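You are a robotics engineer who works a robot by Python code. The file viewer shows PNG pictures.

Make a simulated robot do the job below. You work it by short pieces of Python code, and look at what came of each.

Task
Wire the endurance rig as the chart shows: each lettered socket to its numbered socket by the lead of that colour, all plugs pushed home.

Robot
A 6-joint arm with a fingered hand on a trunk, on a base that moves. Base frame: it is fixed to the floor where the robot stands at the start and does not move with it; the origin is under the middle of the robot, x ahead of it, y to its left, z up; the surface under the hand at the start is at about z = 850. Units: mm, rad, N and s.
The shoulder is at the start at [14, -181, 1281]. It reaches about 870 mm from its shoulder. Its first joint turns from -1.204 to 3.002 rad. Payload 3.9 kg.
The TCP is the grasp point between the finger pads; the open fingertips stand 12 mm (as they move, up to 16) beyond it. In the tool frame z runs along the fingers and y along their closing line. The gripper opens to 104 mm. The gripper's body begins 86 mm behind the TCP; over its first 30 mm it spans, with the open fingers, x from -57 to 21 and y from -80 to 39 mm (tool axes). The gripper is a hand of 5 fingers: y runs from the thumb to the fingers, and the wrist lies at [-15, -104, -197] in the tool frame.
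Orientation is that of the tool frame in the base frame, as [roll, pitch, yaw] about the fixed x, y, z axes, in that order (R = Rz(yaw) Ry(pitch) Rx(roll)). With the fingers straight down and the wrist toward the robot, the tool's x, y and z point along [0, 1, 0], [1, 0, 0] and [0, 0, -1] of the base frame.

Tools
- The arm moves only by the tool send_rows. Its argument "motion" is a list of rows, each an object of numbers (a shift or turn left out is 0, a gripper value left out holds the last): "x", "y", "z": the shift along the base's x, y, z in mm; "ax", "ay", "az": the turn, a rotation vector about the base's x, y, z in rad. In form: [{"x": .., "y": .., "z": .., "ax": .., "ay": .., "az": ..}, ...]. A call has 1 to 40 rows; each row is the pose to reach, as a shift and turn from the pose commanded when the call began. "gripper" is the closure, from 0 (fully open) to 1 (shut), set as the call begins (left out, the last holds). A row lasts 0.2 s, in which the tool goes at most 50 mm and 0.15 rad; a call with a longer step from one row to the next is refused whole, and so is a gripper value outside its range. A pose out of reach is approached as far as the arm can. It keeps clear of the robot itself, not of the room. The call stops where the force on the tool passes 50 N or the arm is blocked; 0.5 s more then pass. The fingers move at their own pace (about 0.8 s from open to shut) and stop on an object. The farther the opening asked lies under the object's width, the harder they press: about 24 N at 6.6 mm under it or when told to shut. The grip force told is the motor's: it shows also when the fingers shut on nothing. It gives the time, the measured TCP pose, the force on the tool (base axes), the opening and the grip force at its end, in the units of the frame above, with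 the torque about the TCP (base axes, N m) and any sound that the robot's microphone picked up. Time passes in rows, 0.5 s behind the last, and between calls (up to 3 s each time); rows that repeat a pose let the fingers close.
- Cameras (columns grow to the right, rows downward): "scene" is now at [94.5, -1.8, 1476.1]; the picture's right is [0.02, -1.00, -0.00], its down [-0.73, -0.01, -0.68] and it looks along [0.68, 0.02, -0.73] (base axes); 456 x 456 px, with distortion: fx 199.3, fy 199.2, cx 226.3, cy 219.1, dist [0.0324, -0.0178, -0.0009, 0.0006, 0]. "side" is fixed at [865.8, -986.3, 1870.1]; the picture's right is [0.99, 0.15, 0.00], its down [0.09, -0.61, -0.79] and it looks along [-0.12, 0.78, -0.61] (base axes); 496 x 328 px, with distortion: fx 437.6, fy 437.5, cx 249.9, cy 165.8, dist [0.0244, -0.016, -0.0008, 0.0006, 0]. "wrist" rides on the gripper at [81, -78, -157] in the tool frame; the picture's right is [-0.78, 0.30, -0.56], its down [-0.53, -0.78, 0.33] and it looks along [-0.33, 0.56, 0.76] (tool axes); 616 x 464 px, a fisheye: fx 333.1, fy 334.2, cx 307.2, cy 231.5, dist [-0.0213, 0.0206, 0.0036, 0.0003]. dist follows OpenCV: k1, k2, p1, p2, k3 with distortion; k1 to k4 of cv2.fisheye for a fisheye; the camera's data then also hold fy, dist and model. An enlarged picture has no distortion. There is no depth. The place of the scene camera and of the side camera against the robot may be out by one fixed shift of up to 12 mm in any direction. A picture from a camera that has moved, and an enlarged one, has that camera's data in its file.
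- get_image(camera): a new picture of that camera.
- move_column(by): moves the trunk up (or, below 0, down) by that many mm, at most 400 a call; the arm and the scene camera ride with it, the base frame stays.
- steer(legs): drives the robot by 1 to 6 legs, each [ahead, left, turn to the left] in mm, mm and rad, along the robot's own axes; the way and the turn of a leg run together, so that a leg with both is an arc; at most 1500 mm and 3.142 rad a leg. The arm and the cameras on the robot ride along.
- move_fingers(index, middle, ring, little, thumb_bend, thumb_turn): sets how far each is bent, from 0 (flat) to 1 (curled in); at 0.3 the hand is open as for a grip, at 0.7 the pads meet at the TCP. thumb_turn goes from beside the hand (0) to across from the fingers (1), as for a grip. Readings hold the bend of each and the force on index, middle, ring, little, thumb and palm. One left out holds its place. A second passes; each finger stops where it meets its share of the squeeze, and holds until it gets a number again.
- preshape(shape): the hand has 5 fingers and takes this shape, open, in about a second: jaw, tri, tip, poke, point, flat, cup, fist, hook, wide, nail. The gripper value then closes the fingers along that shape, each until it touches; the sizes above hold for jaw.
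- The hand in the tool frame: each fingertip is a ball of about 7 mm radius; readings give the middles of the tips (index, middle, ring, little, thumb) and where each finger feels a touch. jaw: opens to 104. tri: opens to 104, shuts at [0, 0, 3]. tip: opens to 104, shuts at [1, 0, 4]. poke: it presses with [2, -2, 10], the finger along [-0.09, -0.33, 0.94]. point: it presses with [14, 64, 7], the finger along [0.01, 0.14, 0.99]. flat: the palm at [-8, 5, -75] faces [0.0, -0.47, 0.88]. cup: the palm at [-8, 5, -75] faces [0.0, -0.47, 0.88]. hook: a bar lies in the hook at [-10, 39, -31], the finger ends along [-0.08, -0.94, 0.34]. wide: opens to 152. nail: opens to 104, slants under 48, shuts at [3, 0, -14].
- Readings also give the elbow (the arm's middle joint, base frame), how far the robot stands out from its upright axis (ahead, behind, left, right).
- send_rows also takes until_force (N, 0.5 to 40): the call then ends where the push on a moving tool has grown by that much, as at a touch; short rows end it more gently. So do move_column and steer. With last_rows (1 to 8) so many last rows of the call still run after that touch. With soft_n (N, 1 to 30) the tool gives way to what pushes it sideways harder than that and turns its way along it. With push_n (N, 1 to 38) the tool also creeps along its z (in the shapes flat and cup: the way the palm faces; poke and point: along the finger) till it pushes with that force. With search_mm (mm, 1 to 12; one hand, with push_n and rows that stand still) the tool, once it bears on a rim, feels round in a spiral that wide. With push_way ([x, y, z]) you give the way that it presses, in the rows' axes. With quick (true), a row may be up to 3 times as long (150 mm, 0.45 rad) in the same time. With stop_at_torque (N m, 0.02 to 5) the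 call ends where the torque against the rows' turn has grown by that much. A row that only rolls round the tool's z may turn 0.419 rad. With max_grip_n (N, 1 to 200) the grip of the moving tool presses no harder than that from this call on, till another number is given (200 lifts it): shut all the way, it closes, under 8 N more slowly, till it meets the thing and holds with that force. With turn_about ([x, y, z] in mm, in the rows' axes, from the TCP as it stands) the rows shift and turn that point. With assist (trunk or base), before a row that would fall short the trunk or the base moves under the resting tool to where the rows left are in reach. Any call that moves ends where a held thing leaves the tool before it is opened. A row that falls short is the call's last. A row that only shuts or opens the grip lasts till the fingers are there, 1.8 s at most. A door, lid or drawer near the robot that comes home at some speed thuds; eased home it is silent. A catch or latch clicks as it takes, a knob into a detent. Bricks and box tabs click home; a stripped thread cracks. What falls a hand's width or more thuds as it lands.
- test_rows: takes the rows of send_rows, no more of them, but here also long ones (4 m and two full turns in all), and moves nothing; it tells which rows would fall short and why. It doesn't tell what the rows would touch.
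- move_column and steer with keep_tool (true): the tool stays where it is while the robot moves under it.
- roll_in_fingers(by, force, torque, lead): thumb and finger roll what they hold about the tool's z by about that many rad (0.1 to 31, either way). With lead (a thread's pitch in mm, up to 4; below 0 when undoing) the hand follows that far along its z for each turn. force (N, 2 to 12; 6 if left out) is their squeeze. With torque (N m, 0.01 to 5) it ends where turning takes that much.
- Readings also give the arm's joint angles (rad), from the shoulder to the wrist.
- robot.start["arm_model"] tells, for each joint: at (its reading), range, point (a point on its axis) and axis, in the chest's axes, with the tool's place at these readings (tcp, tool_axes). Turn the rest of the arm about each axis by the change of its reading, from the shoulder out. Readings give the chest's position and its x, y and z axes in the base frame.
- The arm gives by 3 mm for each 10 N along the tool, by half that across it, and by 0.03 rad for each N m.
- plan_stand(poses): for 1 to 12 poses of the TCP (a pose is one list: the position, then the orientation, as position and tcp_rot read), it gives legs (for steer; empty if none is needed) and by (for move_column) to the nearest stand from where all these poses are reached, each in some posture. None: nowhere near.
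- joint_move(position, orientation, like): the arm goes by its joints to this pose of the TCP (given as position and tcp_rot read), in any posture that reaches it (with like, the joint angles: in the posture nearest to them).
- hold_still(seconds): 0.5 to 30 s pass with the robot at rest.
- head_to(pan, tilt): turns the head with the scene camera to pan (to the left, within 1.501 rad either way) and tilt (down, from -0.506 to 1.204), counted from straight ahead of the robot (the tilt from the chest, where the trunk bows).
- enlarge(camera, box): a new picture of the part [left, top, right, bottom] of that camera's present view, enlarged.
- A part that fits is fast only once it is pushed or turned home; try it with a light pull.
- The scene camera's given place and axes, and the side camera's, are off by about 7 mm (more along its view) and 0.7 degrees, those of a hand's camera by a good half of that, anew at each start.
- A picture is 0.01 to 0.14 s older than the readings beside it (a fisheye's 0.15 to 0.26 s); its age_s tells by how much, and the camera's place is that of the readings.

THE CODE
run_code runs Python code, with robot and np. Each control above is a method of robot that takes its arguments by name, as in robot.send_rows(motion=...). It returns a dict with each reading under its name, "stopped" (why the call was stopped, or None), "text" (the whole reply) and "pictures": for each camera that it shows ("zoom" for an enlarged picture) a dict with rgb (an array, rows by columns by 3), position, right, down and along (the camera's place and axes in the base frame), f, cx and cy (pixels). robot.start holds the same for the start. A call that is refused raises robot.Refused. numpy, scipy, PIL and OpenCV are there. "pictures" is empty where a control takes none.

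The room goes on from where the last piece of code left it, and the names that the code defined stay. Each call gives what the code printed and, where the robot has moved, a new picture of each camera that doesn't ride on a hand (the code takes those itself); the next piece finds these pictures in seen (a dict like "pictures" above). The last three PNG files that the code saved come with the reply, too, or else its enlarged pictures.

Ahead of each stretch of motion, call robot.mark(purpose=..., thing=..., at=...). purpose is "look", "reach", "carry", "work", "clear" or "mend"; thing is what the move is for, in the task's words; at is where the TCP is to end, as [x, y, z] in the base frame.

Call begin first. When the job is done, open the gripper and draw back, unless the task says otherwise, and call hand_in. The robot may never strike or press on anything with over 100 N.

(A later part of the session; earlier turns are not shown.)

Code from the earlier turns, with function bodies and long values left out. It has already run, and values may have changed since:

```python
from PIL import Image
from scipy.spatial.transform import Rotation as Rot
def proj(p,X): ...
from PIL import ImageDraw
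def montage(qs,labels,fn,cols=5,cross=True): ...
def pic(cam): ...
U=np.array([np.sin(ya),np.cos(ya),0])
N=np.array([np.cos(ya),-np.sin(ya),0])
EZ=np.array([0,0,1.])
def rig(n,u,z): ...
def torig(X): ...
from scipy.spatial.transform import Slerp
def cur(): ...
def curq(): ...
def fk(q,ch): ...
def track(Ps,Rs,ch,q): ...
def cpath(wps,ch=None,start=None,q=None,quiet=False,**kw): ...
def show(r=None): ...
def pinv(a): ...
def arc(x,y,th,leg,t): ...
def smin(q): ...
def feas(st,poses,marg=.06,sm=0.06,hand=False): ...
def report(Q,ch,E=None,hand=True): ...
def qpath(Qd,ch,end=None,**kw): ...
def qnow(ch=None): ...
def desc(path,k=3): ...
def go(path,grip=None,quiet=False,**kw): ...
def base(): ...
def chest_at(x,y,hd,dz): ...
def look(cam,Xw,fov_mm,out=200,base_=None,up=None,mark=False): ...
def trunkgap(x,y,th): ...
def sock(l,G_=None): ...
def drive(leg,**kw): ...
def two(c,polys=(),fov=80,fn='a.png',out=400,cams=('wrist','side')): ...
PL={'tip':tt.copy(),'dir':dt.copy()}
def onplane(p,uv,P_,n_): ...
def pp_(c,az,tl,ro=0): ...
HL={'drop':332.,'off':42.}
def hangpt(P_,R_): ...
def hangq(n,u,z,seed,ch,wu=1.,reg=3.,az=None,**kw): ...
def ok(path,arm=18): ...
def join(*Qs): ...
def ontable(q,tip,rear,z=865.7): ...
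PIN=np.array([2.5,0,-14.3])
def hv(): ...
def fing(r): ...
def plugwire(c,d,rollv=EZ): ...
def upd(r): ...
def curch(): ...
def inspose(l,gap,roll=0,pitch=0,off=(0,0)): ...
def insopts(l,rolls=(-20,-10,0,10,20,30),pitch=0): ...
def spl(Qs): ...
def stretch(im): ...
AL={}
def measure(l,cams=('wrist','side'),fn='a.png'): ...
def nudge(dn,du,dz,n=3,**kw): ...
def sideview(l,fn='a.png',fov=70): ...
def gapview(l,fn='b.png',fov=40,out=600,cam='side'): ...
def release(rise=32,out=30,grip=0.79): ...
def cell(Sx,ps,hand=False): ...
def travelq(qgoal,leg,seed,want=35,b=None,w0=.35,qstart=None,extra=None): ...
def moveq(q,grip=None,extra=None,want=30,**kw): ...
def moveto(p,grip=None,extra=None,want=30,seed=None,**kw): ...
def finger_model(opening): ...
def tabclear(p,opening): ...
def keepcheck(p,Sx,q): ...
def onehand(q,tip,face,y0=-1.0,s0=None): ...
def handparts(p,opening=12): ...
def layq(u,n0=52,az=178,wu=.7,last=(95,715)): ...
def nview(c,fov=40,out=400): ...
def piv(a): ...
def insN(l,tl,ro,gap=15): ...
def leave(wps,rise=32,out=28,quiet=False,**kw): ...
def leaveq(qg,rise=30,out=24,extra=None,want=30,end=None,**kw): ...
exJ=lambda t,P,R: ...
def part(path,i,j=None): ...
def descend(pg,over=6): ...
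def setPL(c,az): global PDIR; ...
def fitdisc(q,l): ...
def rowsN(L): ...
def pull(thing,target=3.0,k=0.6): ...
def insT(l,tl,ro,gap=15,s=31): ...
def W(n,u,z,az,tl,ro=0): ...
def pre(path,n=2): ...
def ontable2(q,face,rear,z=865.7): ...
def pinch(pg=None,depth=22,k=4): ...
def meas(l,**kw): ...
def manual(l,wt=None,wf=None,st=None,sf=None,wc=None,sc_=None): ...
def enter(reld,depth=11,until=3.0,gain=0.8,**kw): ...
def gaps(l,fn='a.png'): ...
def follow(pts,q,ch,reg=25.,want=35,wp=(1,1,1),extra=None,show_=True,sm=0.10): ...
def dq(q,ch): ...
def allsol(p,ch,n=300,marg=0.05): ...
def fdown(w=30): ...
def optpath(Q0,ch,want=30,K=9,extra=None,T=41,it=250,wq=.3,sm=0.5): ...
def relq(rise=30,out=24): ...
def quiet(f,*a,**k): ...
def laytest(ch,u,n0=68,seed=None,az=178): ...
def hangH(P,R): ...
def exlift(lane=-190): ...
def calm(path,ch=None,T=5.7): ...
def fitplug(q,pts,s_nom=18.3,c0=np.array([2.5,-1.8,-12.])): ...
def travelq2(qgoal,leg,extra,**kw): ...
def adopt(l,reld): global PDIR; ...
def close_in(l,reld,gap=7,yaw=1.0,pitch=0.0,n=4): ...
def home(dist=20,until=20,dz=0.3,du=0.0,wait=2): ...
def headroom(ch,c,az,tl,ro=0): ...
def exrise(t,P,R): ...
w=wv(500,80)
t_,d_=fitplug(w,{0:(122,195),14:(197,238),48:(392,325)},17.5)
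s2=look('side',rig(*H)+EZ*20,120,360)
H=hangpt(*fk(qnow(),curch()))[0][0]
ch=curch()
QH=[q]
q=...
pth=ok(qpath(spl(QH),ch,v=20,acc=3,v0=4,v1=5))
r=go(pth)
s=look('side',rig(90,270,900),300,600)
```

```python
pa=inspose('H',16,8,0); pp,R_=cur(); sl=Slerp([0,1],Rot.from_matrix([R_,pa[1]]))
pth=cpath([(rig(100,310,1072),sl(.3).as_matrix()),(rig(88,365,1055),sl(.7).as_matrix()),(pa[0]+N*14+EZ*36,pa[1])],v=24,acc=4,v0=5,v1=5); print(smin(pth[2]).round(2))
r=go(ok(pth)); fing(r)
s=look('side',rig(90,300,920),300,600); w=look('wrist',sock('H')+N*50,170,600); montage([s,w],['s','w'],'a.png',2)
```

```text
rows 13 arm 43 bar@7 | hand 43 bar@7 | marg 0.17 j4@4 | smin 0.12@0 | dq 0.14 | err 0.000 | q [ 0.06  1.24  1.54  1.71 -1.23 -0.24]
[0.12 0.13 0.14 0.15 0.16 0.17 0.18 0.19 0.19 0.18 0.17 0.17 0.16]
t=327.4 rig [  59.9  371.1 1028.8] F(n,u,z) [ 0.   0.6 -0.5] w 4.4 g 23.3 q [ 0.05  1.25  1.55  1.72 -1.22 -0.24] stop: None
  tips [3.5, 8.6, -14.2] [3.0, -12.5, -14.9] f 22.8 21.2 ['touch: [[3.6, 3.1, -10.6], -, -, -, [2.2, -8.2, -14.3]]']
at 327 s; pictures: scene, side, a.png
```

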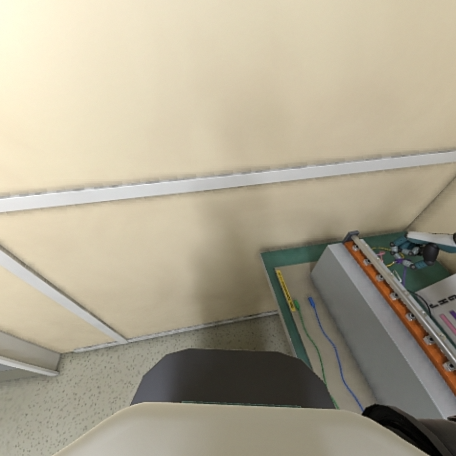

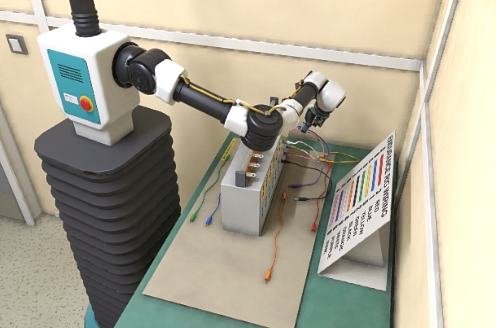

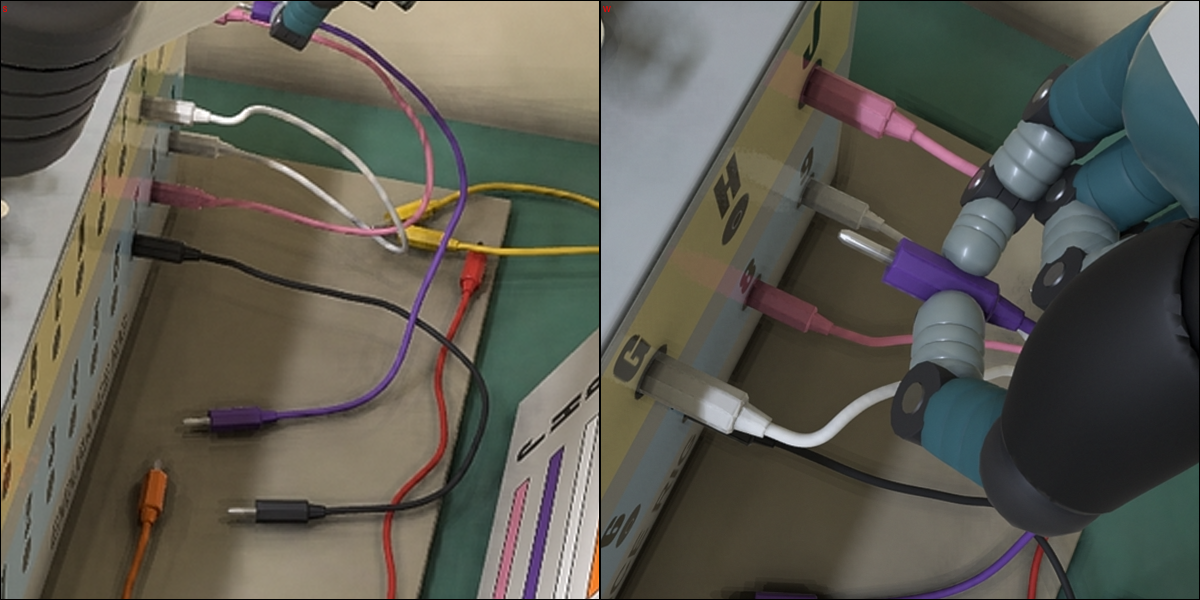

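```python
pa=inspose('H',10,8,0); pp,R_=cur()
pth=cpath([(pa[0]+N*2+EZ*18,pa[1]),pa],v=12,acc=4,v0=5,v1=3)
r=go(ok(pth),until_force=6); fing(r)
rel=meas('H'); w=look('wrist',sock('H')+N*40,150,600); Image.fromarray(stretch(w['rgb'])).save('b.png')
```

```text
rows 7 arm 44 bar@6 | hand 36 rig@6 | marg 0.80 j4@1 | smin 0.16@1 | dq 0.03 | err 0.000 | q [ 0.01  1.18  1.58  1.64 -1.18 -0.22]
t=330.3 rig [ 39.4 371.8 991. ] F(n,u,z) [-0.3 -0.4  0. ] w 4.4 g 23.5 q [ 0.01  1.18  1.58  1.64 -1.18 -0.23] stop: None
  tips [3.5, 8.6, -14.2] [3.0, -12.5, -14.9] f 22.9 21.2 ['touch: [[3.9, 3.6, -11.1], -, -, -, [2.6, -7.3, -13.5]]']
wrist disc [144.6 125.8] 30 tip [244.6 145.2] base [384.7 144.5] 5.6
side disc [121.3 103.2] 1 tip [280.  169.7] base [417.7 149.9] 2.2
tip rel socket (n,u,z) [12.43  0.78 -8.53] res [ 1.18 -0.04 -1.15 -0.  ] model says [10.06 -0.43 -0.74] pin yaw 3.2 pitch -11.3
at 330 s; pictures: scene, side, a.png, b.png
```

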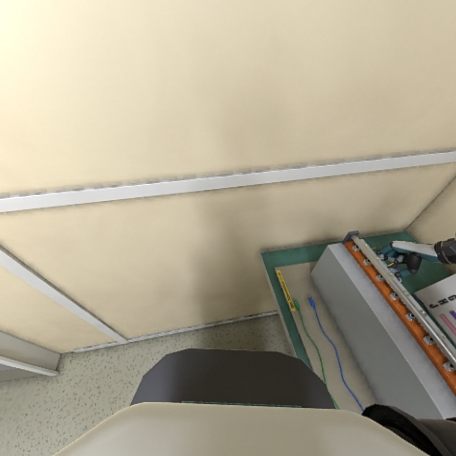

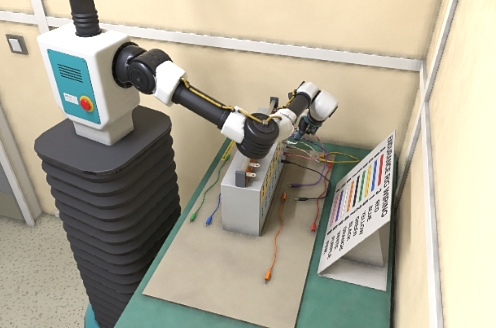

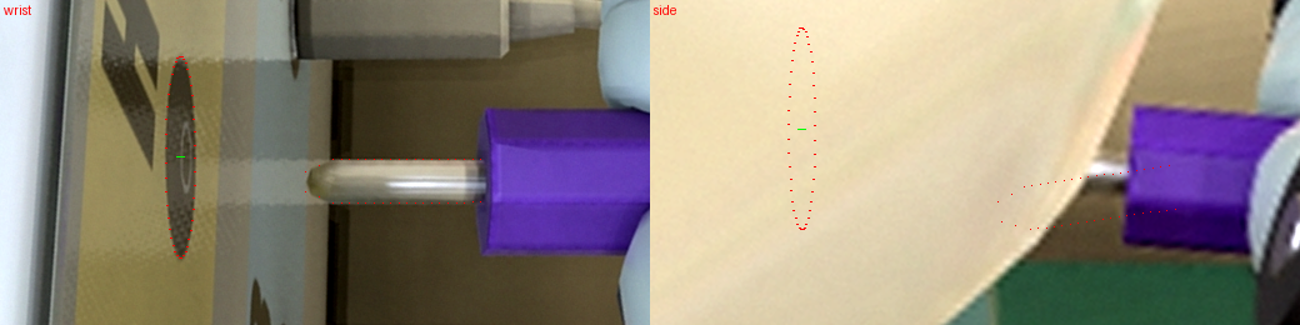

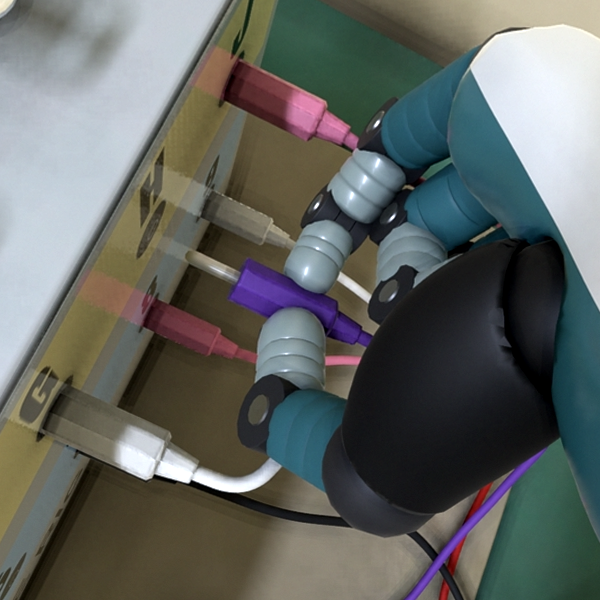

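```python
def sidebias(ls):
    o=[]
    for l in ls:
        b=pic('side'); c=sock(l)+N*13; d=c-b['position']; d/=np.linalg.norm(d); up=np.cross(N,d); up*=np.sign(np.cross(d,up)@N)
        q=look('side',c,52,520,b,up=up); q['rgb']=stretch(q['rgb'][130:390]); q['cy']-=130; cc,_,s=fitdisc(q,l); o.append(np.r_[cc-proj(q,sock(l)),s])
    return np.array(o)
print(sidebias('CDEF3456').round(1))
m=proj(AL['side']['q'],sock('H')); print(m)
AL['side']['c']=m; rel=manual('H',st=(956,160.5),sf=(1131,175))
```

```text
[[-3.2  2.  39.7]
 [-3.7  3.  40. ]
 [-4.5  3.  34.2]
 [-4.5  6.5 33.7]
 [-3.2  1.5 39.4]
 [-4.3  2.5 40.1]
 [-4.8  2.5 38.4]
 [-4.9  5.5 35.4]]
[150.62 125.74]
tip rel socket (n,u,z) [10.06 -2.47  1.32] res [-0.08 -0.    0.08  0.01] model says [10.06 -0.43 -0.74] pin yaw -2.8 pitch 7.6
at 330 s; pictures: 894_zoom.png, 896_zoom.png, 898_zoom.png
```

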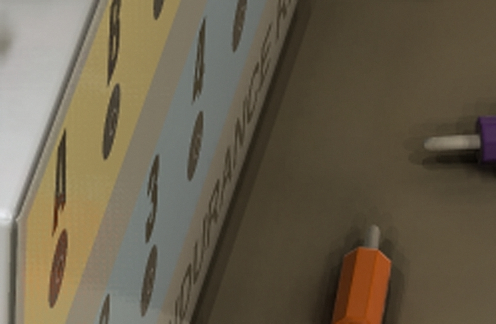

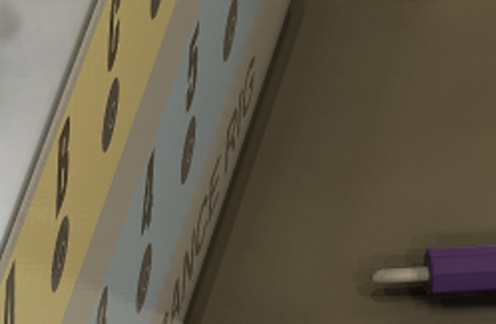

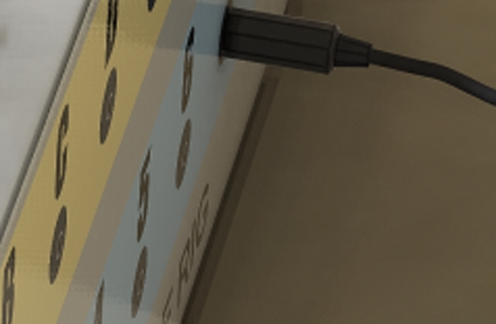

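```python
SB=np.array([-4.6,5.0])
AL['side']['c']=m+SB; rel=manual('H')
r=close_in('H',rel,5,1.0,0.3)
def meas2(l):
    quiet(measure,l); AL['side']['c']=proj(AL['side']['q'],sock(l))+SB
    im=Image.open('a.png').resize((1300,325),Image.BICUBIC); d=ImageDraw.Draw(im); c=AL['side']['c']*1.25+[650,0]; d.line([tuple(c),(1300,c[1])],fill=(0,255,0)); im.save('a.png'); print({k:(v['c']*1.25,v['t']*1.25,v['f']*1.25) for k,v in AL.items()})
meas2('H')
```

```text
tip rel socket (n,u,z) [10.37 -2.72  2.08] res [ 0.01 -0.01 -0.01  0.01] model says [10.06 -0.43 -0.74] pin yaw -2.8 pitch 7.6
PL [31.8 -2.4 -4.1] [ 0.97 -0.    0.23]
rows 5 arm 42 bar@0 | hand 31 rig@4 | marg 0.86 j2@4 | smin 0.17@4 | dq 0.04 | err 0.000 | q [-0.07  1.22  1.66  1.6  -1.08 -0.13]
t=331.4 rig [ 34.6 374.  990.6] F(n,u,z) [0.7 0.3 0.4] w 4.4 g 24.2 q [-0.08  1.23  1.66  1.61 -1.06 -0.13] stop: None
  tips [3.5, 8.6, -14.2] [3.0, -12.5, -14.9] f 22.7 21.2 ['touch: [[3.8, 3.7, -11.1], -, -, -, [3.3, -7.8, -14.0]]']
{'wrist': (array([211.48, 156.53]), array([278.07, 154.46]), array([451.77, 161.37])), 'side': (array([214.34, 175.08]), array([320.56, 171.16]), array([495.03, 176.08]))}
at 331 s; pictures: scene, side, a.png
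```

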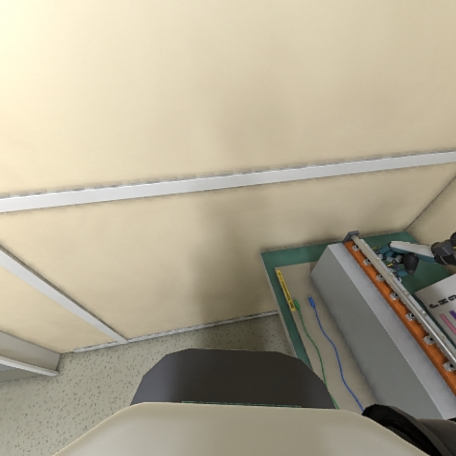

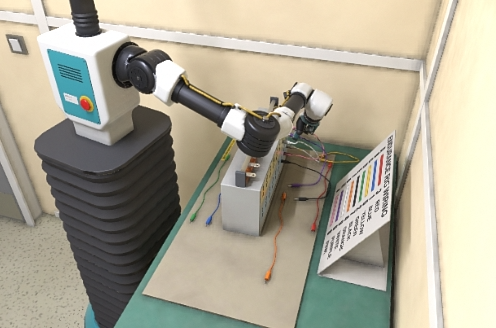

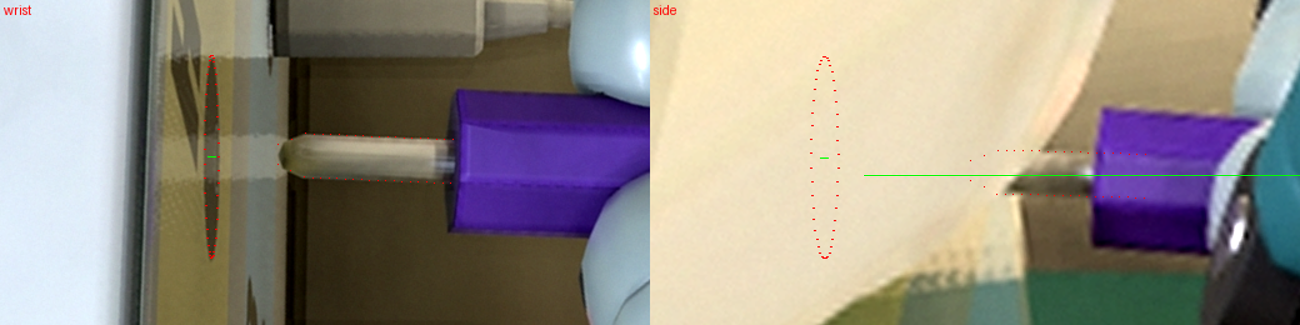

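```python
rel=manual('H',st=(918,163),sf=(1093,176))
robot.mark(purpose='work',thing='purple plug into socket H',at=(cur()[0]-N*19).tolist())
p0=torig(cur()[0]); r=upd(robot.send_rows(motion=rowsN([(-2.5,.4,-1.2),(-6,.5,-1.3),(-9,.4,-.5),(-11,.2,1.0),(-13,0,1.8),(-16.5,0,2.0)]),until_force=5)); show(r); fing(r); print(torig(cur()[0])-p0)
sideview('H'); w=look('wrist',sock('H')+N*30,150,600); Image.fromarray(stretch(w['rgb'])).save('b.png'); print(handparts((cur()[0]-N*9,cur()[1])))
```

```text
tip rel socket (n,u,z) [ 4.93 -0.28  1.35] res [-0.18  0.01  0.19 -0.  ] model says [4.88 0.9  0.62] pin yaw 0.9 pitch 4.5
t=333.4 rig [ 21.5 374.3 990.4] F(n,u,z) [ 0.9  0.1 -1.6] w 4.4 g 24.3 q [-0.13  1.26  1.72  1.61 -1.01 -0.08] stop: stopped in row 6: the force on the tool changed by as much as was asked; the commanded pose now lies on the row's line, as far along as the tool got
  tips [3.5, 8.6, -14.2] [3.0, -12.5, -14.9] f 23.9 21.5 ['touch: [[4.6, 3.6, -10.4], -, -, -, [2.4, -8.7, -12.9]]']
[-13.01   0.32  -0.2 ]
[([2.0, -36.0, -15.0], np.float64(5.0)), ([2.0, -36.0, -15.0], np.float64(5.5)), ([3.0, 12.0, -14.0], np.float64(5.9)), ([3.0, 18.0, -15.0], np.float64(6.4))]
at 333 s; pictures: scene, side, a.png, b.png
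```

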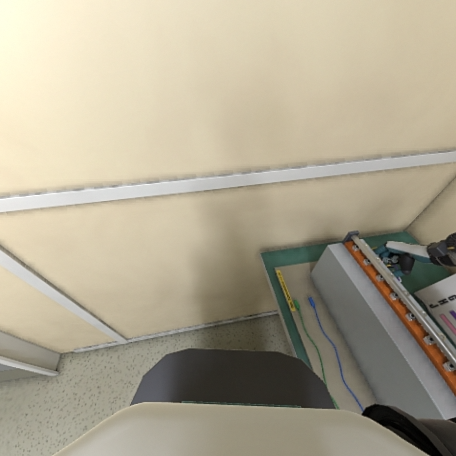

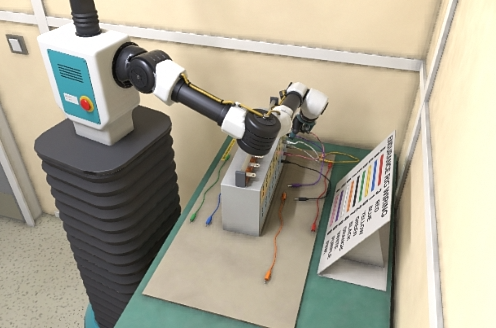

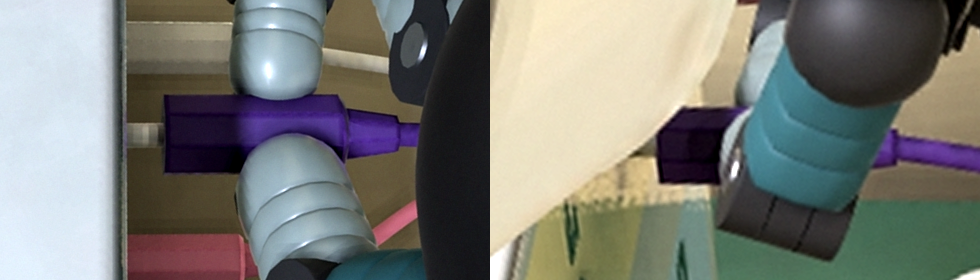

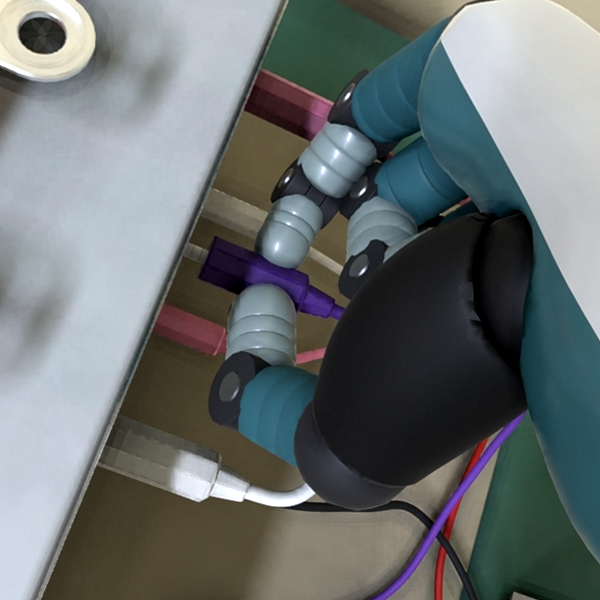

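```python
r=home(19,dz=0.6,wait=0); gaps('H')
```

```text
rows 8 arm 57 rig@7 | hand -1 rig@7 | marg 0.72 j2@7 | smin 0.13@7 | dq 0.01 | err 0.000 | q [-0.18  1.29  1.79  1.6  -0.95 -0.02]
t=335.4 rig [ 10.3 372.5 992.7] F(n,u,z) [18.9 -1.1 -1.5] w 4.5 g 24.4 q [-0.19  1.32  1.79  1.61 -0.94 -0.02] stop: None
  tips [3.8, 8.4, -13.4] [-0.3, -11.1, -15.4] f 23.6 22.6 ['touch: [[2.5, 3.2, -10.8], -, -, -, [0.4, -7.6, -13.1]]', 'heard: snap']
at 335 s; pictures: scene, side, a.png
```

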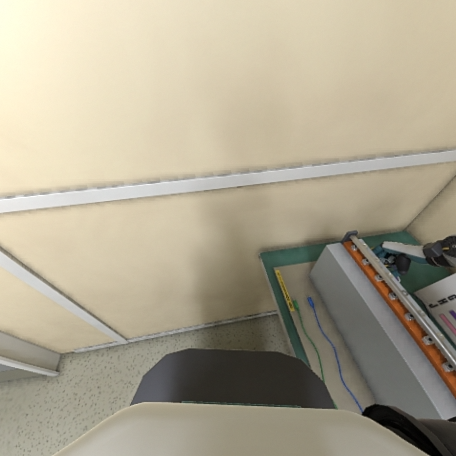

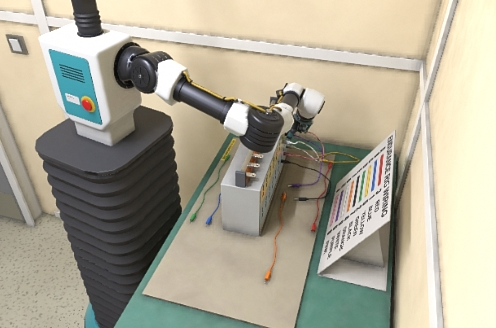

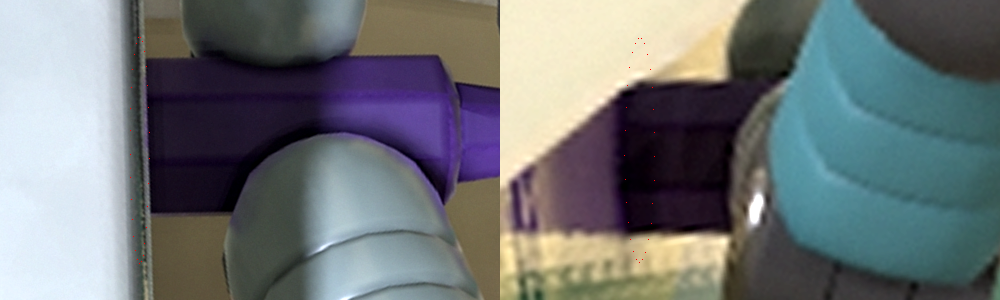

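```python
r=pull('purple plug in H',3,0.66); gaps('H','b.png')
qs=look('side',rig(70,258,865.7),110,550); Image.fromarray(stretch(qs['rgb'])).save('a.png')
```

```text
t=336.3 rig [ 13.5 373.6 993. ] F(n,u,z) [-2.6  0.2 -2.1] w 4.1 g 24.0 q [-0.16  1.29  1.75  1.62 -0.98 -0.06] stop: None
  tips [3.8, 8.4, -13.4] [2.1, -11.6, -14.7] f 22.5 20.3 ['touch: [[4.9, 4.5, -10.2], -, -, -, [2.7, -6.6, -12.3]]']
at 336 s; pictures: scene, side, b.png, a.png
```

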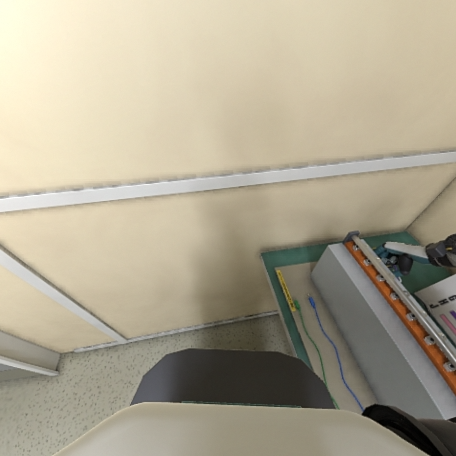

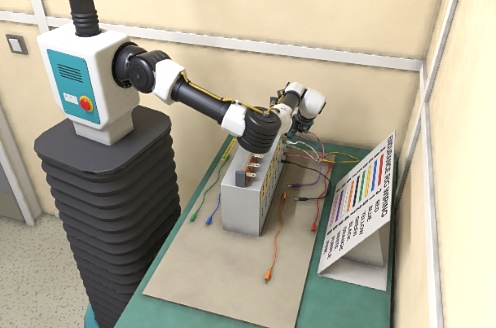

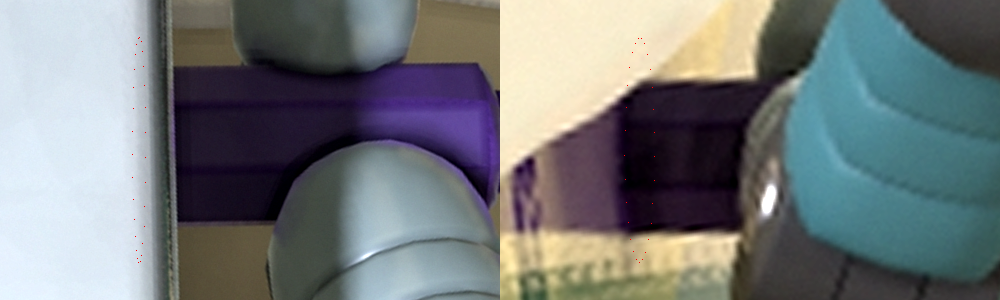

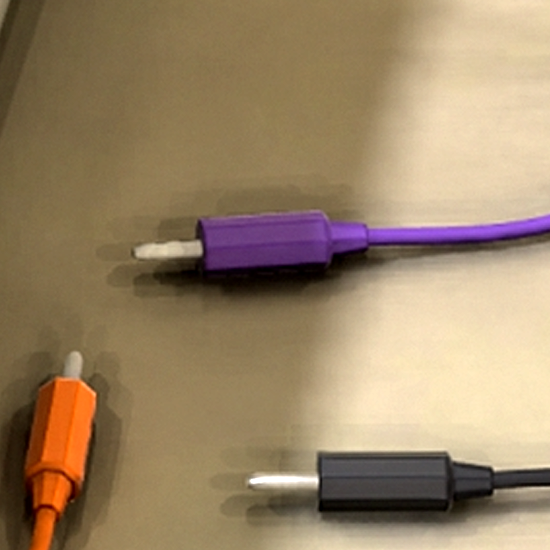

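```python
cV,azV=ontable(qs,(133,252),(369,237)); cK,azK=ontable(qs,(248,481),(494,478)); ch=curch()
for az in (azV%360,azV%360-8,azV%360-14):
    print(round(az),[cell(ch,[pp_(cV+2.5*EZ-4*pinv(azV),az,tl,ro)]) for tl in (25,28) for ro in (0,)])
```

```text
len 48.3 centre [ 66.4 267.1 865.7] az -159.7
len 48.2 centre [101.7 203.  865.7] az -164.5
200 ['-13/0.16', '-15/0.13']
192 [' -3/0.19', ' -9/0.17']
186 ['  6/0.20', ' -1/0.19']
at 336 s; pictures: none, as the robot has not moved
```

```python
b=base()
for dh in (-2,-1,0,4,6,8):
    c=chest_at(*arc(*b,[0,0,np.radians(dh)],1),68)
    print(dh,'purple',[cell(c,[pp_(cV+2.5*EZ-4*pinv(azV),az,27,0),pp_(cV+40*EZ,az,27,0)]) for az in (200,194)],'6',[cell(c,[insT('6',27,ro,g_) for g_ in (15,-22)]) for ro in (0,10)],'black',[cell(c,[pp_(cK+2.5*EZ-4*pinv(azK),az,tl,0)]) for az in (195,187) for tl in (22,26)])
```

```text
-2 purple ['-19/0.14', '-18/0.17'] 6 [' 40/0.14', ' 40/0.17'] black ['  3/0.15', ' -2/0.10', ' 18/0.17', '  4/0.14']
-1 purple ['-17/0.14', '-15/0.17'] 6 [' 40/0.12', ' 40/0.14'] black ['  8/0.15', '  0/0.10', ' 24/0.17', '  9/0.14']
0 purple ['-15/0.15', '-11/0.17'] 6 [' 40/0.10', ' 40/0.12'] black [' 12/0.15', '  3/0.10', ' 30/0.17', ' 14/0.14']
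4 purple ['  0/0.15', '  8/0.17'] 6 ['     .  ', '     .  '] black [' 24/0.14', ' 11/0.11', ' 34/0.16', ' 21/0.14']
6 purple ['  8/0.15', ' 20/0.16'] 6 ['     .  ', '     .  '] black [' 24/0.14', ' 12/0.11', ' 35/0.15', ' 22/0.14']
8 purple [' 19/0.15', ' 33/0.14'] 6 ['     .  ', '     .  '] black [' 24/0.14', ' 12/0.11', ' 35/0.15', ' 22/0.14']
at 336 s; pictures: none, as the robot has not moved
```

```python
pg=pp_(cV+2.5*EZ-4*pinv(azV),192,27,0); hov=(pg[0]+EZ*50,pg[1]); leg=[0,0,np.radians(7)]; ch2=chest_at(*arc(*b,leg,1),68)
print(cell(ch,[hov]),cell(ch2,[hov]),cell(ch2,[pg]),np.round(trunkgap(*arc(*b,leg,1))))
qh=feas(ch,[hov],sm=0)[1][0]
def over(u_,z_,slope=1.3): return lambda t,P,R:(np.maximum(np.minimum(z_,z_-slope*(u_-P[...,1]))-P[...,2],0)**2).sum(1)/60
Qr=relq(32,18); Qo=optpath(np.array([Qr[-1],qh]),ch,want=28,extra=over(295,1018,2.0),K=7,T=31)
pth=pre(qpath(join(Qr,Qo),ch,end=hov,v0=5,v1=5,v=36)); desc(pth,1); print(smin(pth[2]).round(2))
```

```text
38/0.18  68/0.13  31/0.17 [ 17. 229.]
cost 60.1 77
rows 12 arm 38 bar@11 | hand 10 rig@0 | marg 0.69 j3@8 | smin 0.11@5 | dq 0.15 | err 0.000 | q [-0.16  1.17  1.18  2.08 -1.21 -0.93]
   0 [ 13. 374. 993.] pin az -178 el -8
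   1 [ 13. 374. 993.] pin az -178 el -8
   2 [ 13. 374. 993.] pin az -178 el -8
   3 [  18.  375. 1003.] pin az -178 el -8
   4 [  29.  378. 1022.] pin az -178 el -8
   5 [  56.  361. 1022.] pin az -177 el -7
   6 [  66.  332. 1021.] pin az -173 el -4
   7 [  73.  306. 1020.] pin az -170 el -1
   8 [ 76. 280. 998.] pin az -168 el 1
   9 [ 76. 259. 970.] pin az -167 el 2
   10 [ 78. 229. 953.] pin az -166 el 4
   11 [ 73. 243. 925.] pin az -167 el 2
   12 [ 69. 259. 910.] pin az -168 el 1
   13 [ 66. 268. 904.] pin az -168 el -0
[0.14 0.14 0.14 0.13 0.12 0.12 0.11 0.11 0.12 0.13 0.13 0.16 0.18 0.18]
at 336 s; pictures: none, as the robot has not moved
```

```python
Qo=optpath(np.array([Qr[-1],qh]),ch,want=28,extra=over(303,1018,3.6),K=7,T=31)
pth=pre(qpath(join(Qr,Qo),ch,end=hov,v0=5,v1=5,v=36)); desc(pth,1); print(smin(pth[2]).round(2))
ok(pth)
robot.mark(purpose='clear',thing='purple plug in socket H',at=pth[0][5].tolist())
r=go(part(pth,0,6),grip=0.855,quiet=True) if False else None
```

```text
cost 1.3 61
rows 11 arm 38 bar@10 | hand 10 rig@0 | marg 0.74 j4@6 | smin 0.11@5 | dq 0.15 | err 0.000 | q [-0.16  1.17  1.18  2.08 -1.21 -0.93]
   0 [ 13. 374. 993.] pin az -178 el -8
   1 [ 13. 374. 993.] pin az -178 el -8
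   2 [ 13. 374. 993.] pin az -178 el -8
   3 [  18.  375. 1002.] pin az -178 el -8
   4 [  28.  377. 1019.] pin az -178 el -8
   5 [  53.  365. 1023.] pin az -177 el -7
   6 [  65.  339. 1021.] pin az -174 el -5
   7 [  72.  311. 1021.] pin az -170 el -2
   8 [ 73. 294. 995.] pin az -168 el -0
   9 [ 71. 286. 962.] pin az -168 el 0
   10 [ 69. 277. 933.] pin az -168 el 0
   11 [ 67. 271. 914.] pin az -168 el 0
   12 [ 66. 268. 904.] pin az -168 el -0
[0.14 0.14 0.14 0.13 0.12 0.13 0.12 0.11 0.13 0.15 0.17 0.18 0.18]
at 336 s; pictures: none, as the robot has not moved
```

```python
robot.mark(purpose='reach',thing='free plug of the purple lead',at=pg[0].tolist())
r=go(pth,grip=0.85); fing(r)
r=drive(leg,keep_tool=True)
QQ=two(cV,plugwire(cV,pinv(azV)),fov=100,out=500); gaps('H','b.png')
```

```text
t=339.7 rig [ 69.6 266.4 903.2] F(n,u,z) [-0.8  0.7 -0.3] w 15.2 g 0.1 q [-0.15  1.17  1.17  2.07 -1.21 -0.93] stop: None
  tips [2.5, 14.7, -13.5] [2.4, -15.3, -14.4] f 0.0 0.0 []
t=341.4 rig [ 70.  267.  902.8] F(n,u,z) [-0.3  0.1 -0.1] w 15.2 g 0.1 q [-0.55  1.38  1.12  2.58 -1.05 -1.18] stop: None
stand [-508.   92.] 84.0 gap [ 19. 228.]
at 341 s; pictures: scene, side, a.png, b.png
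```

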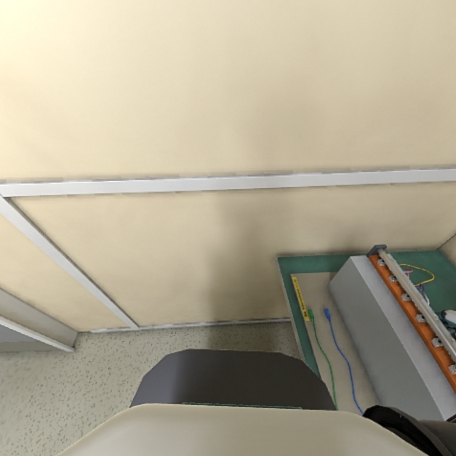

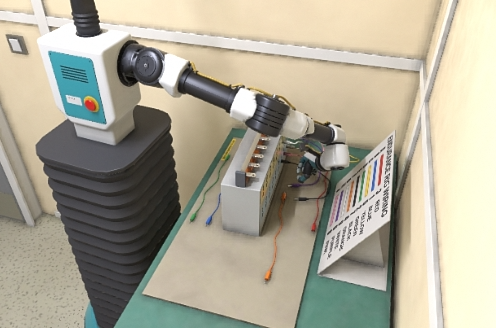

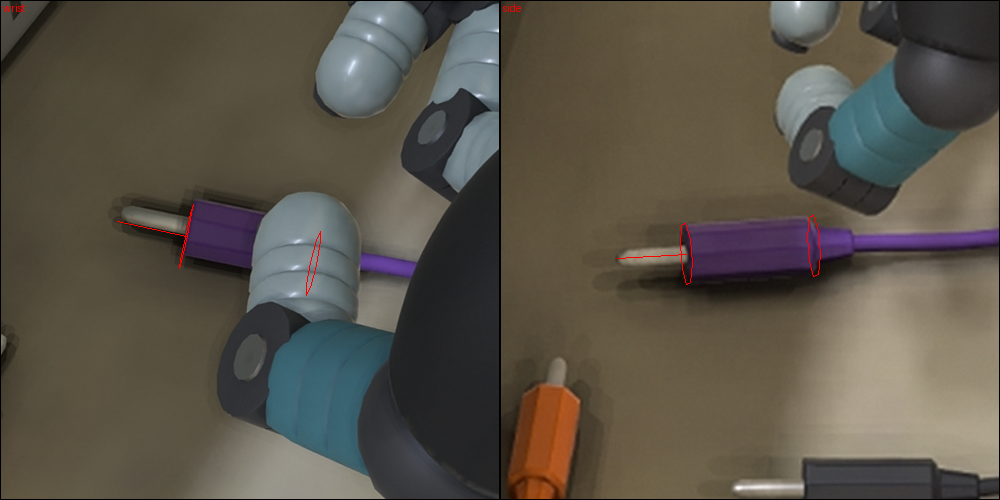

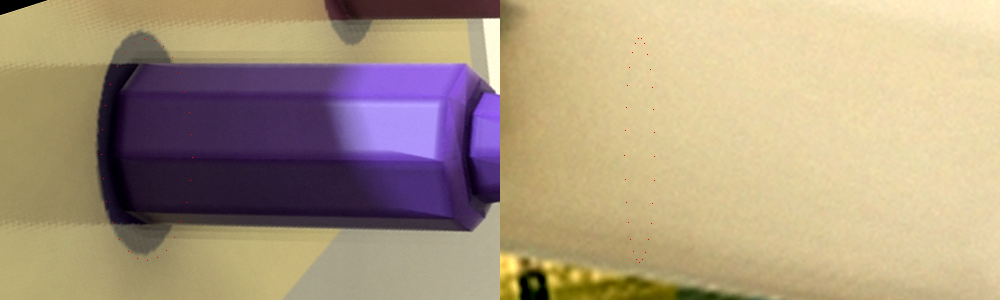

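```python
cV,azV=ontable(QQ[0],(121,213),(362,262))
def take(c,azp,azh,tl,ro=0,back=4,grip=0.78,via=20):
    pg=pp_(c+2.5*EZ-back*pinv(azp),azh,tl,ro)
    pth=ok(cpath([(pg[0]+EZ*via,pg[1])],v=20,v0=6,v1=6)); go(pth,grip=grip); return pinch(pg)
r=take(cV,azV,193,27)
QQ=two(cV,[],fov=70,out=450)
```

```text
len 49.4 centre [ 65.9 269.3 865.7] az -159.0
rows 4 arm 53 chart@3 | hand 34 table@3 | marg 0.36 j3@1 | smin 0.13@0 | dq 0.11 | err 0.000 | q [-0.37  1.23  1.08  2.33 -1.12 -1.12]
t=342.5 rig [ 64.7 269.3 875.8] F(n,u,z) [-0.   0.2 -0.5] w 22.3 g 0.0 q [-0.38  1.23  1.08  2.34 -1.11 -1.12] stop: None
t=344.6 rig [ 66.1 268.2 852.7] F(n,u,z) [ 0.3 -1.5  1.4] w 22.5 g 0.1 q [-0.27  1.14  1.    2.2  -1.17 -1.12] stop: stopped in row 8: the force on the tool changed by as much as was asked; the commanded pose now lies on the row's line, as far along as the tool got
tip heights [865.4  866.87]
t=346.6 rig [ 66.2 268.3 852.5] F(n,u,z) [ 0.4 -0.9  3.2] w 5.3 g 5.8 q [-0.26  1.14  1.    2.2  -1.17 -1.12] stop: None
  tips [4.2, 8.0, -12.7] [3.0, -13.5, -15.6] f 7.6 7.1 ['touch: [[1.8, 4.8, -12.7], -, -, -, [4.2, -8.4, -12.0]]']
at 347 s; pictures: scene, side, a.png
```

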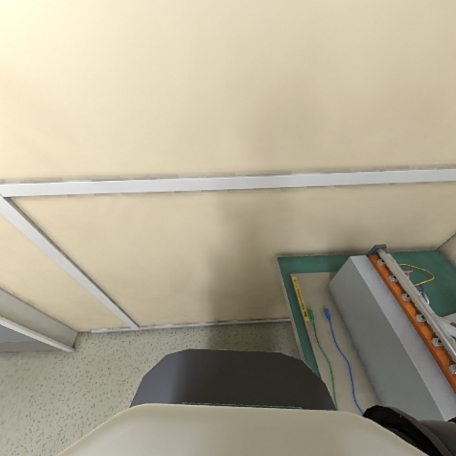

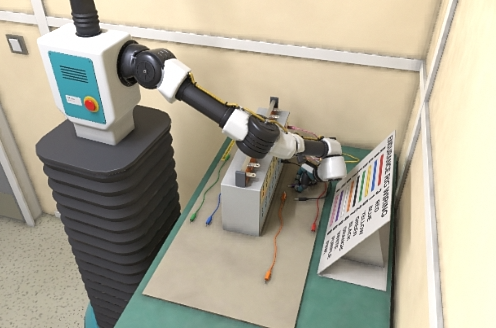

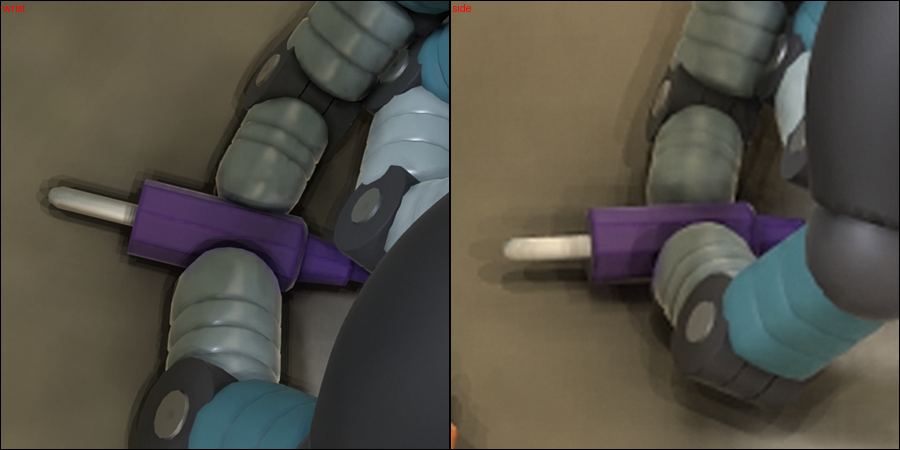

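```python
c_,a_=ontable(QQ[0],(49,195),(353,269)); setPL(c_,a_)
pa=inspose('6',13,6,0); pp,R_=cur(); sl=Slerp([0,1],Rot.from_matrix([R_,pa[1]]))
mid=(rig(62,274,896),sl(.3).as_matrix()); leg=[0,0,np.radians(-7)]; ch2=chest_at(*arc(*base(),leg,1),68)
print(cell(curch(),[mid]),cell(ch2,[mid]),cell(ch2,[pa,inspose('6',-22,6,0)]))
robot.mark(purpose='carry',thing='purple plug to socket 6',at=pa[0].tolist())
pth=pre(cpath([(pp+EZ*14,R_),mid],v=18,v0=5,v1=5,acc=5),1); r=go(ok(pth),grip=1.0,max_grip_n=200); fing(r)
r=drive(leg,keep_tool=True)
pth=cpath([pa],v=14,v0=5,v1=3,acc=4); r=go(ok(pth)); fing(r)
rel=meas('6')
```

```text
len 48.4 centre [ 66.1 267.2 865.7] az -161.0
PL [30.2 -4.   0.6] [ 0.88 -0.11  0.45] pinch from face 17.7 c [  2.1  -0.7 -13.7]
 75/0.13  33/0.19  34/0.06
rows 6 arm 27 bar@0 | hand 12 table@0 | marg 0.25 j3@5 | smin 0.13@5 | dq 0.13 | err 0.000 | q [-0.6   1.4   1.2   2.61 -0.93 -1.1 ]
t=348.3 rig [ 61.8 276.3 895. ] F(n,u,z) [0.9 0.2 0.5] w 2.9 g 10.7 q [-0.59  1.39  1.2   2.58 -0.93 -1.1 ] stop: None
  tips [6.4, 6.8, -13.3] [3.7, -13.7, -14.9] f 12.1 11.5 ['touch: [[5.7, 2.9, -10.3], -, -, -, [5.7, -9.2, -9.7]]']
t=349.8 rig [ 60.4 276.4 895.8] F(n,u,z) [-0.3  0.7 -0.3] w 2.4 g 11.0 q [-0.2   1.17  1.25  2.05 -1.1  -0.82] stop: None
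stand [-508.   92.] 77.0 gap [ 19. 228.]
rows 6 arm 37 bar@0 | hand 37 bar@0 | marg 0.52 j3@5 | smin 0.10@5 | dq 0.13 | err 0.000 | q [-0.59  1.45  1.5   2.34 -0.65 -0.63]
t=352.1 rig [ 41.9 276.3 904.9] F(n,u,z) [-0.1  0.1 -0.6] w 2.4 g 10.5 q [-0.59  1.45  1.5   2.35 -0.65 -0.65] stop: None
  tips [6.4, 6.8, -13.3] [3.7, -13.9, -14.1] f 10.3 10.1 ['touch: [[5.6, 3.6, -12.6], -, -, -, [5.0, -9.4, -11.0]]']
wrist disc [117.7 117.9] 39 tip [238.5 140.1] base [378.6 143.8] 5.7
side disc [126.2 131. ] 25 tip [240.9 133.8] base [379.5 146.3] 5.7
tip rel socket (n,u,z) [12.33 -3.05  2.03] res [-0.11 -0.01  0.11  0.01] model says [13.74 -0.04 -1.12] pin yaw -1.1 pitch 7.4
at 352 s; pictures: scene, side, a.png
```

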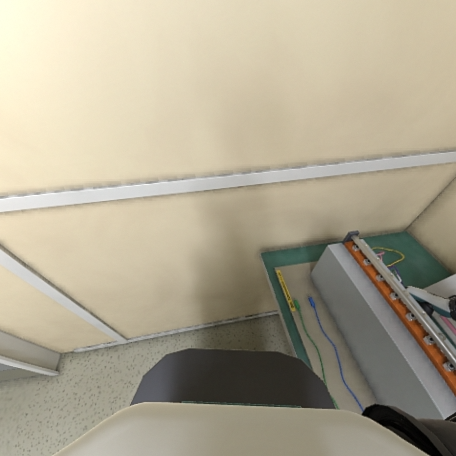

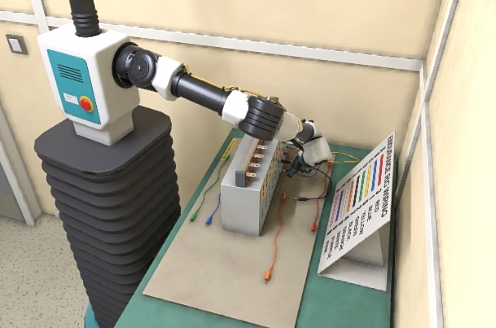

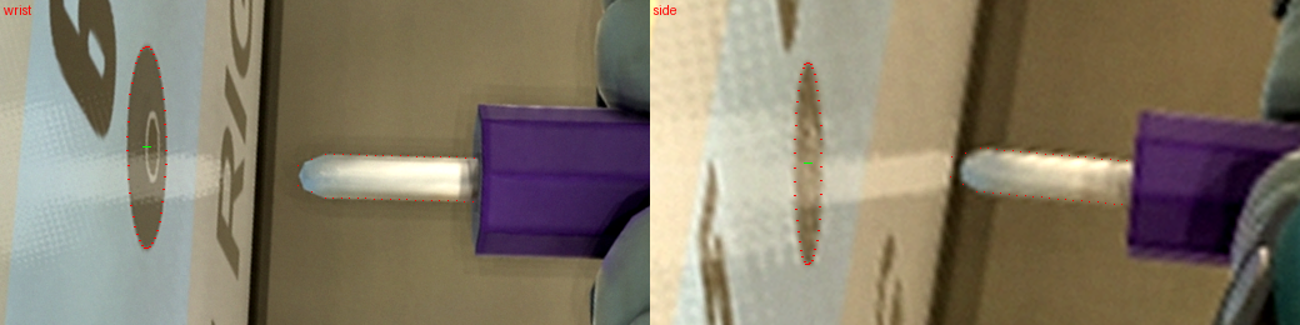

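```python
def enter3(l,reld,until=4.0,hp=0.0,depth=11.5):
    adopt(l,reld); (n_,du,dz),d=reld; pp,R_=cur(); rv=np.cross(d,-N); rv=EZ*(rv@EZ)+U*(rv@U)*hp
    tip=pp+R_@PL['tip']; L=(PL['tip']-PIN)@PL['dir']; lift=L*d[2]*(1-hp)
    S=list(np.linspace(0,n_-2,int(np.ceil((n_-2)/4))+1)[1:])+[n_+1,n_+3.5,n_+5.5,n_+7.5,n_+depth]; P_=[pp]; Rs=[R_]
    for s in S:
        f=min(1,s/max(n_-4,2)); g_=np.clip((s-n_-2.2)/5,0,1); Rn=Rot.from_rotvec(rv*f).as_matrix()@R_
        P_.append(tip-N*s-U*du*f-EZ*dz*f+EZ*lift*g_-Rn@PL['tip']); Rs.append(Rn)
    Q,E=track(P_,Rs,curch(),curq()); report(Q,curch(),E); pth=ok((np.array(P_),np.array(Rs),Q),arm=12)
    r=go(pth,until_force=until); fing(r); pp,R_=cur()
    dd=torig(pp+R_@PL['tip'])-torig(tip); print('tip moved',dd.round(1),'pin in by %.1f'%(-dd[0]-n_),handparts((pp-N*9,R_))[:3]); return -dd[0]-n_
robot.mark(purpose='work',thing='purple plug into socket 6',at=(cur()[0]-N*27).tolist())
din=enter3('6',rel); sideview('6');
```

```text
PL [32.4 -7.4 -1.4] [ 0.93 -0.13  0.34]
rows 9 arm 46 rig@8 | hand 19 bar@8 | marg 0.25 j3@8 | smin 0.06@8 | dq 0.06 | err 0.000 | q [-0.74  1.59  1.57  2.62 -0.5  -0.77]
t=353.9 rig [ 27.6 278.4 904.1] F(n,u,z) [ 1.3 -0.7 -0.9] w 2.2 g 16.5 q [-0.66  1.5   1.55  2.44 -0.56 -0.66] stop: stopped in row 7: the force on the tool changed by as much as was asked; the commanded pose now lies on the row's line, as far along as the tool got
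  tips [3.6, 5.9, -11.6] [4.8, -12.8, -15.6] f 15.7 16.3 ['touch: [[4.4, 3.5, -12.3], -, -, -, [4.8, -8.1, -12.4]]']
tip moved [-14.4   2.5  -1. ] pin in by 2.1 [([2.0, -36.0, -15.0], np.float64(8.4)), ([2.0, -36.0, -15.0], np.float64(8.9)), ([2.0, -36.0, -15.0], np.float64(10.4))]
at 354 s; pictures: scene, side, a.png
```

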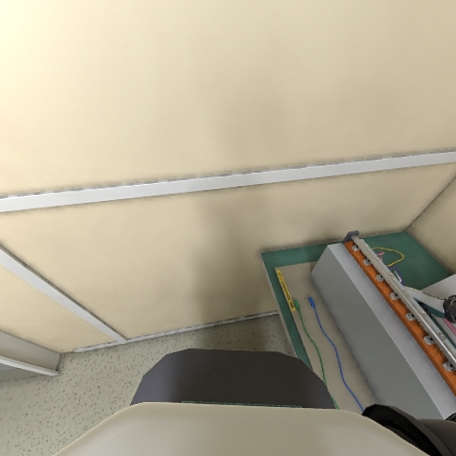

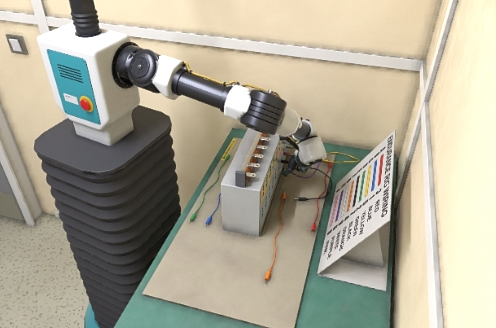

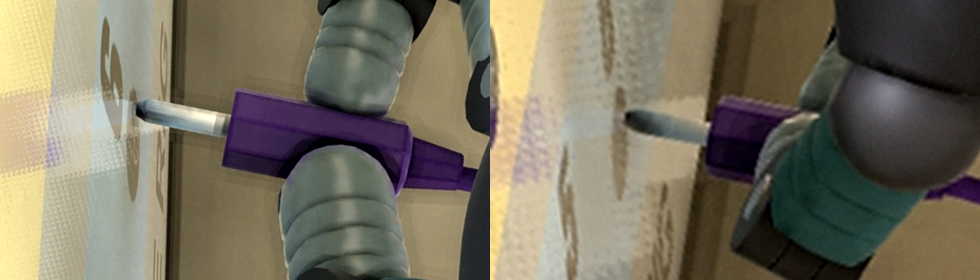

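```python
robot.mark(purpose='mend',thing='line up the purple plug with socket 6 again',at=(cur()[0]+N*7).tolist())
r=nudge(7,-2,0,2); fing(r)
PL['tip']=PL['tip']+[0,6.5,0]; PL['dir']=np.array([.94,.05,.34]); PL['dir']/=np.linalg.norm(PL['dir'])
rel=meas('6')
```

```text
t=354.6 rig [ 35.  276.6 903.7] F(n,u,z) [-0.6  0.7 -0.7] w 2.1 g 11.3 q [-0.64  1.48  1.52  2.42 -0.59 -0.67] stop: None
  tips [5.5, 6.1, -11.6] [4.8, -12.8, -15.6] f 12.2 12.5 ['touch: [[4.8, 3.4, -10.7], -, -, -, [5.7, -9.4, -10.8]]']
wrist disc [188.  150.1] 26 tip [231.3 125.6] base [368.7 149.6] 6.4
side disc [162.3 148.7] 15 tip [227.3 135.2] base [362.4 159.2] 4.7
tip rel socket (n,u,z) [ 5.21  2.83 -0.5 ] res [ 0.41 -0.01 -0.4  -0.  ] model says [6.11 4.08 0.02] pin yaw 8.2 pitch 6.3
at 355 s; pictures: scene, side, a.png
```

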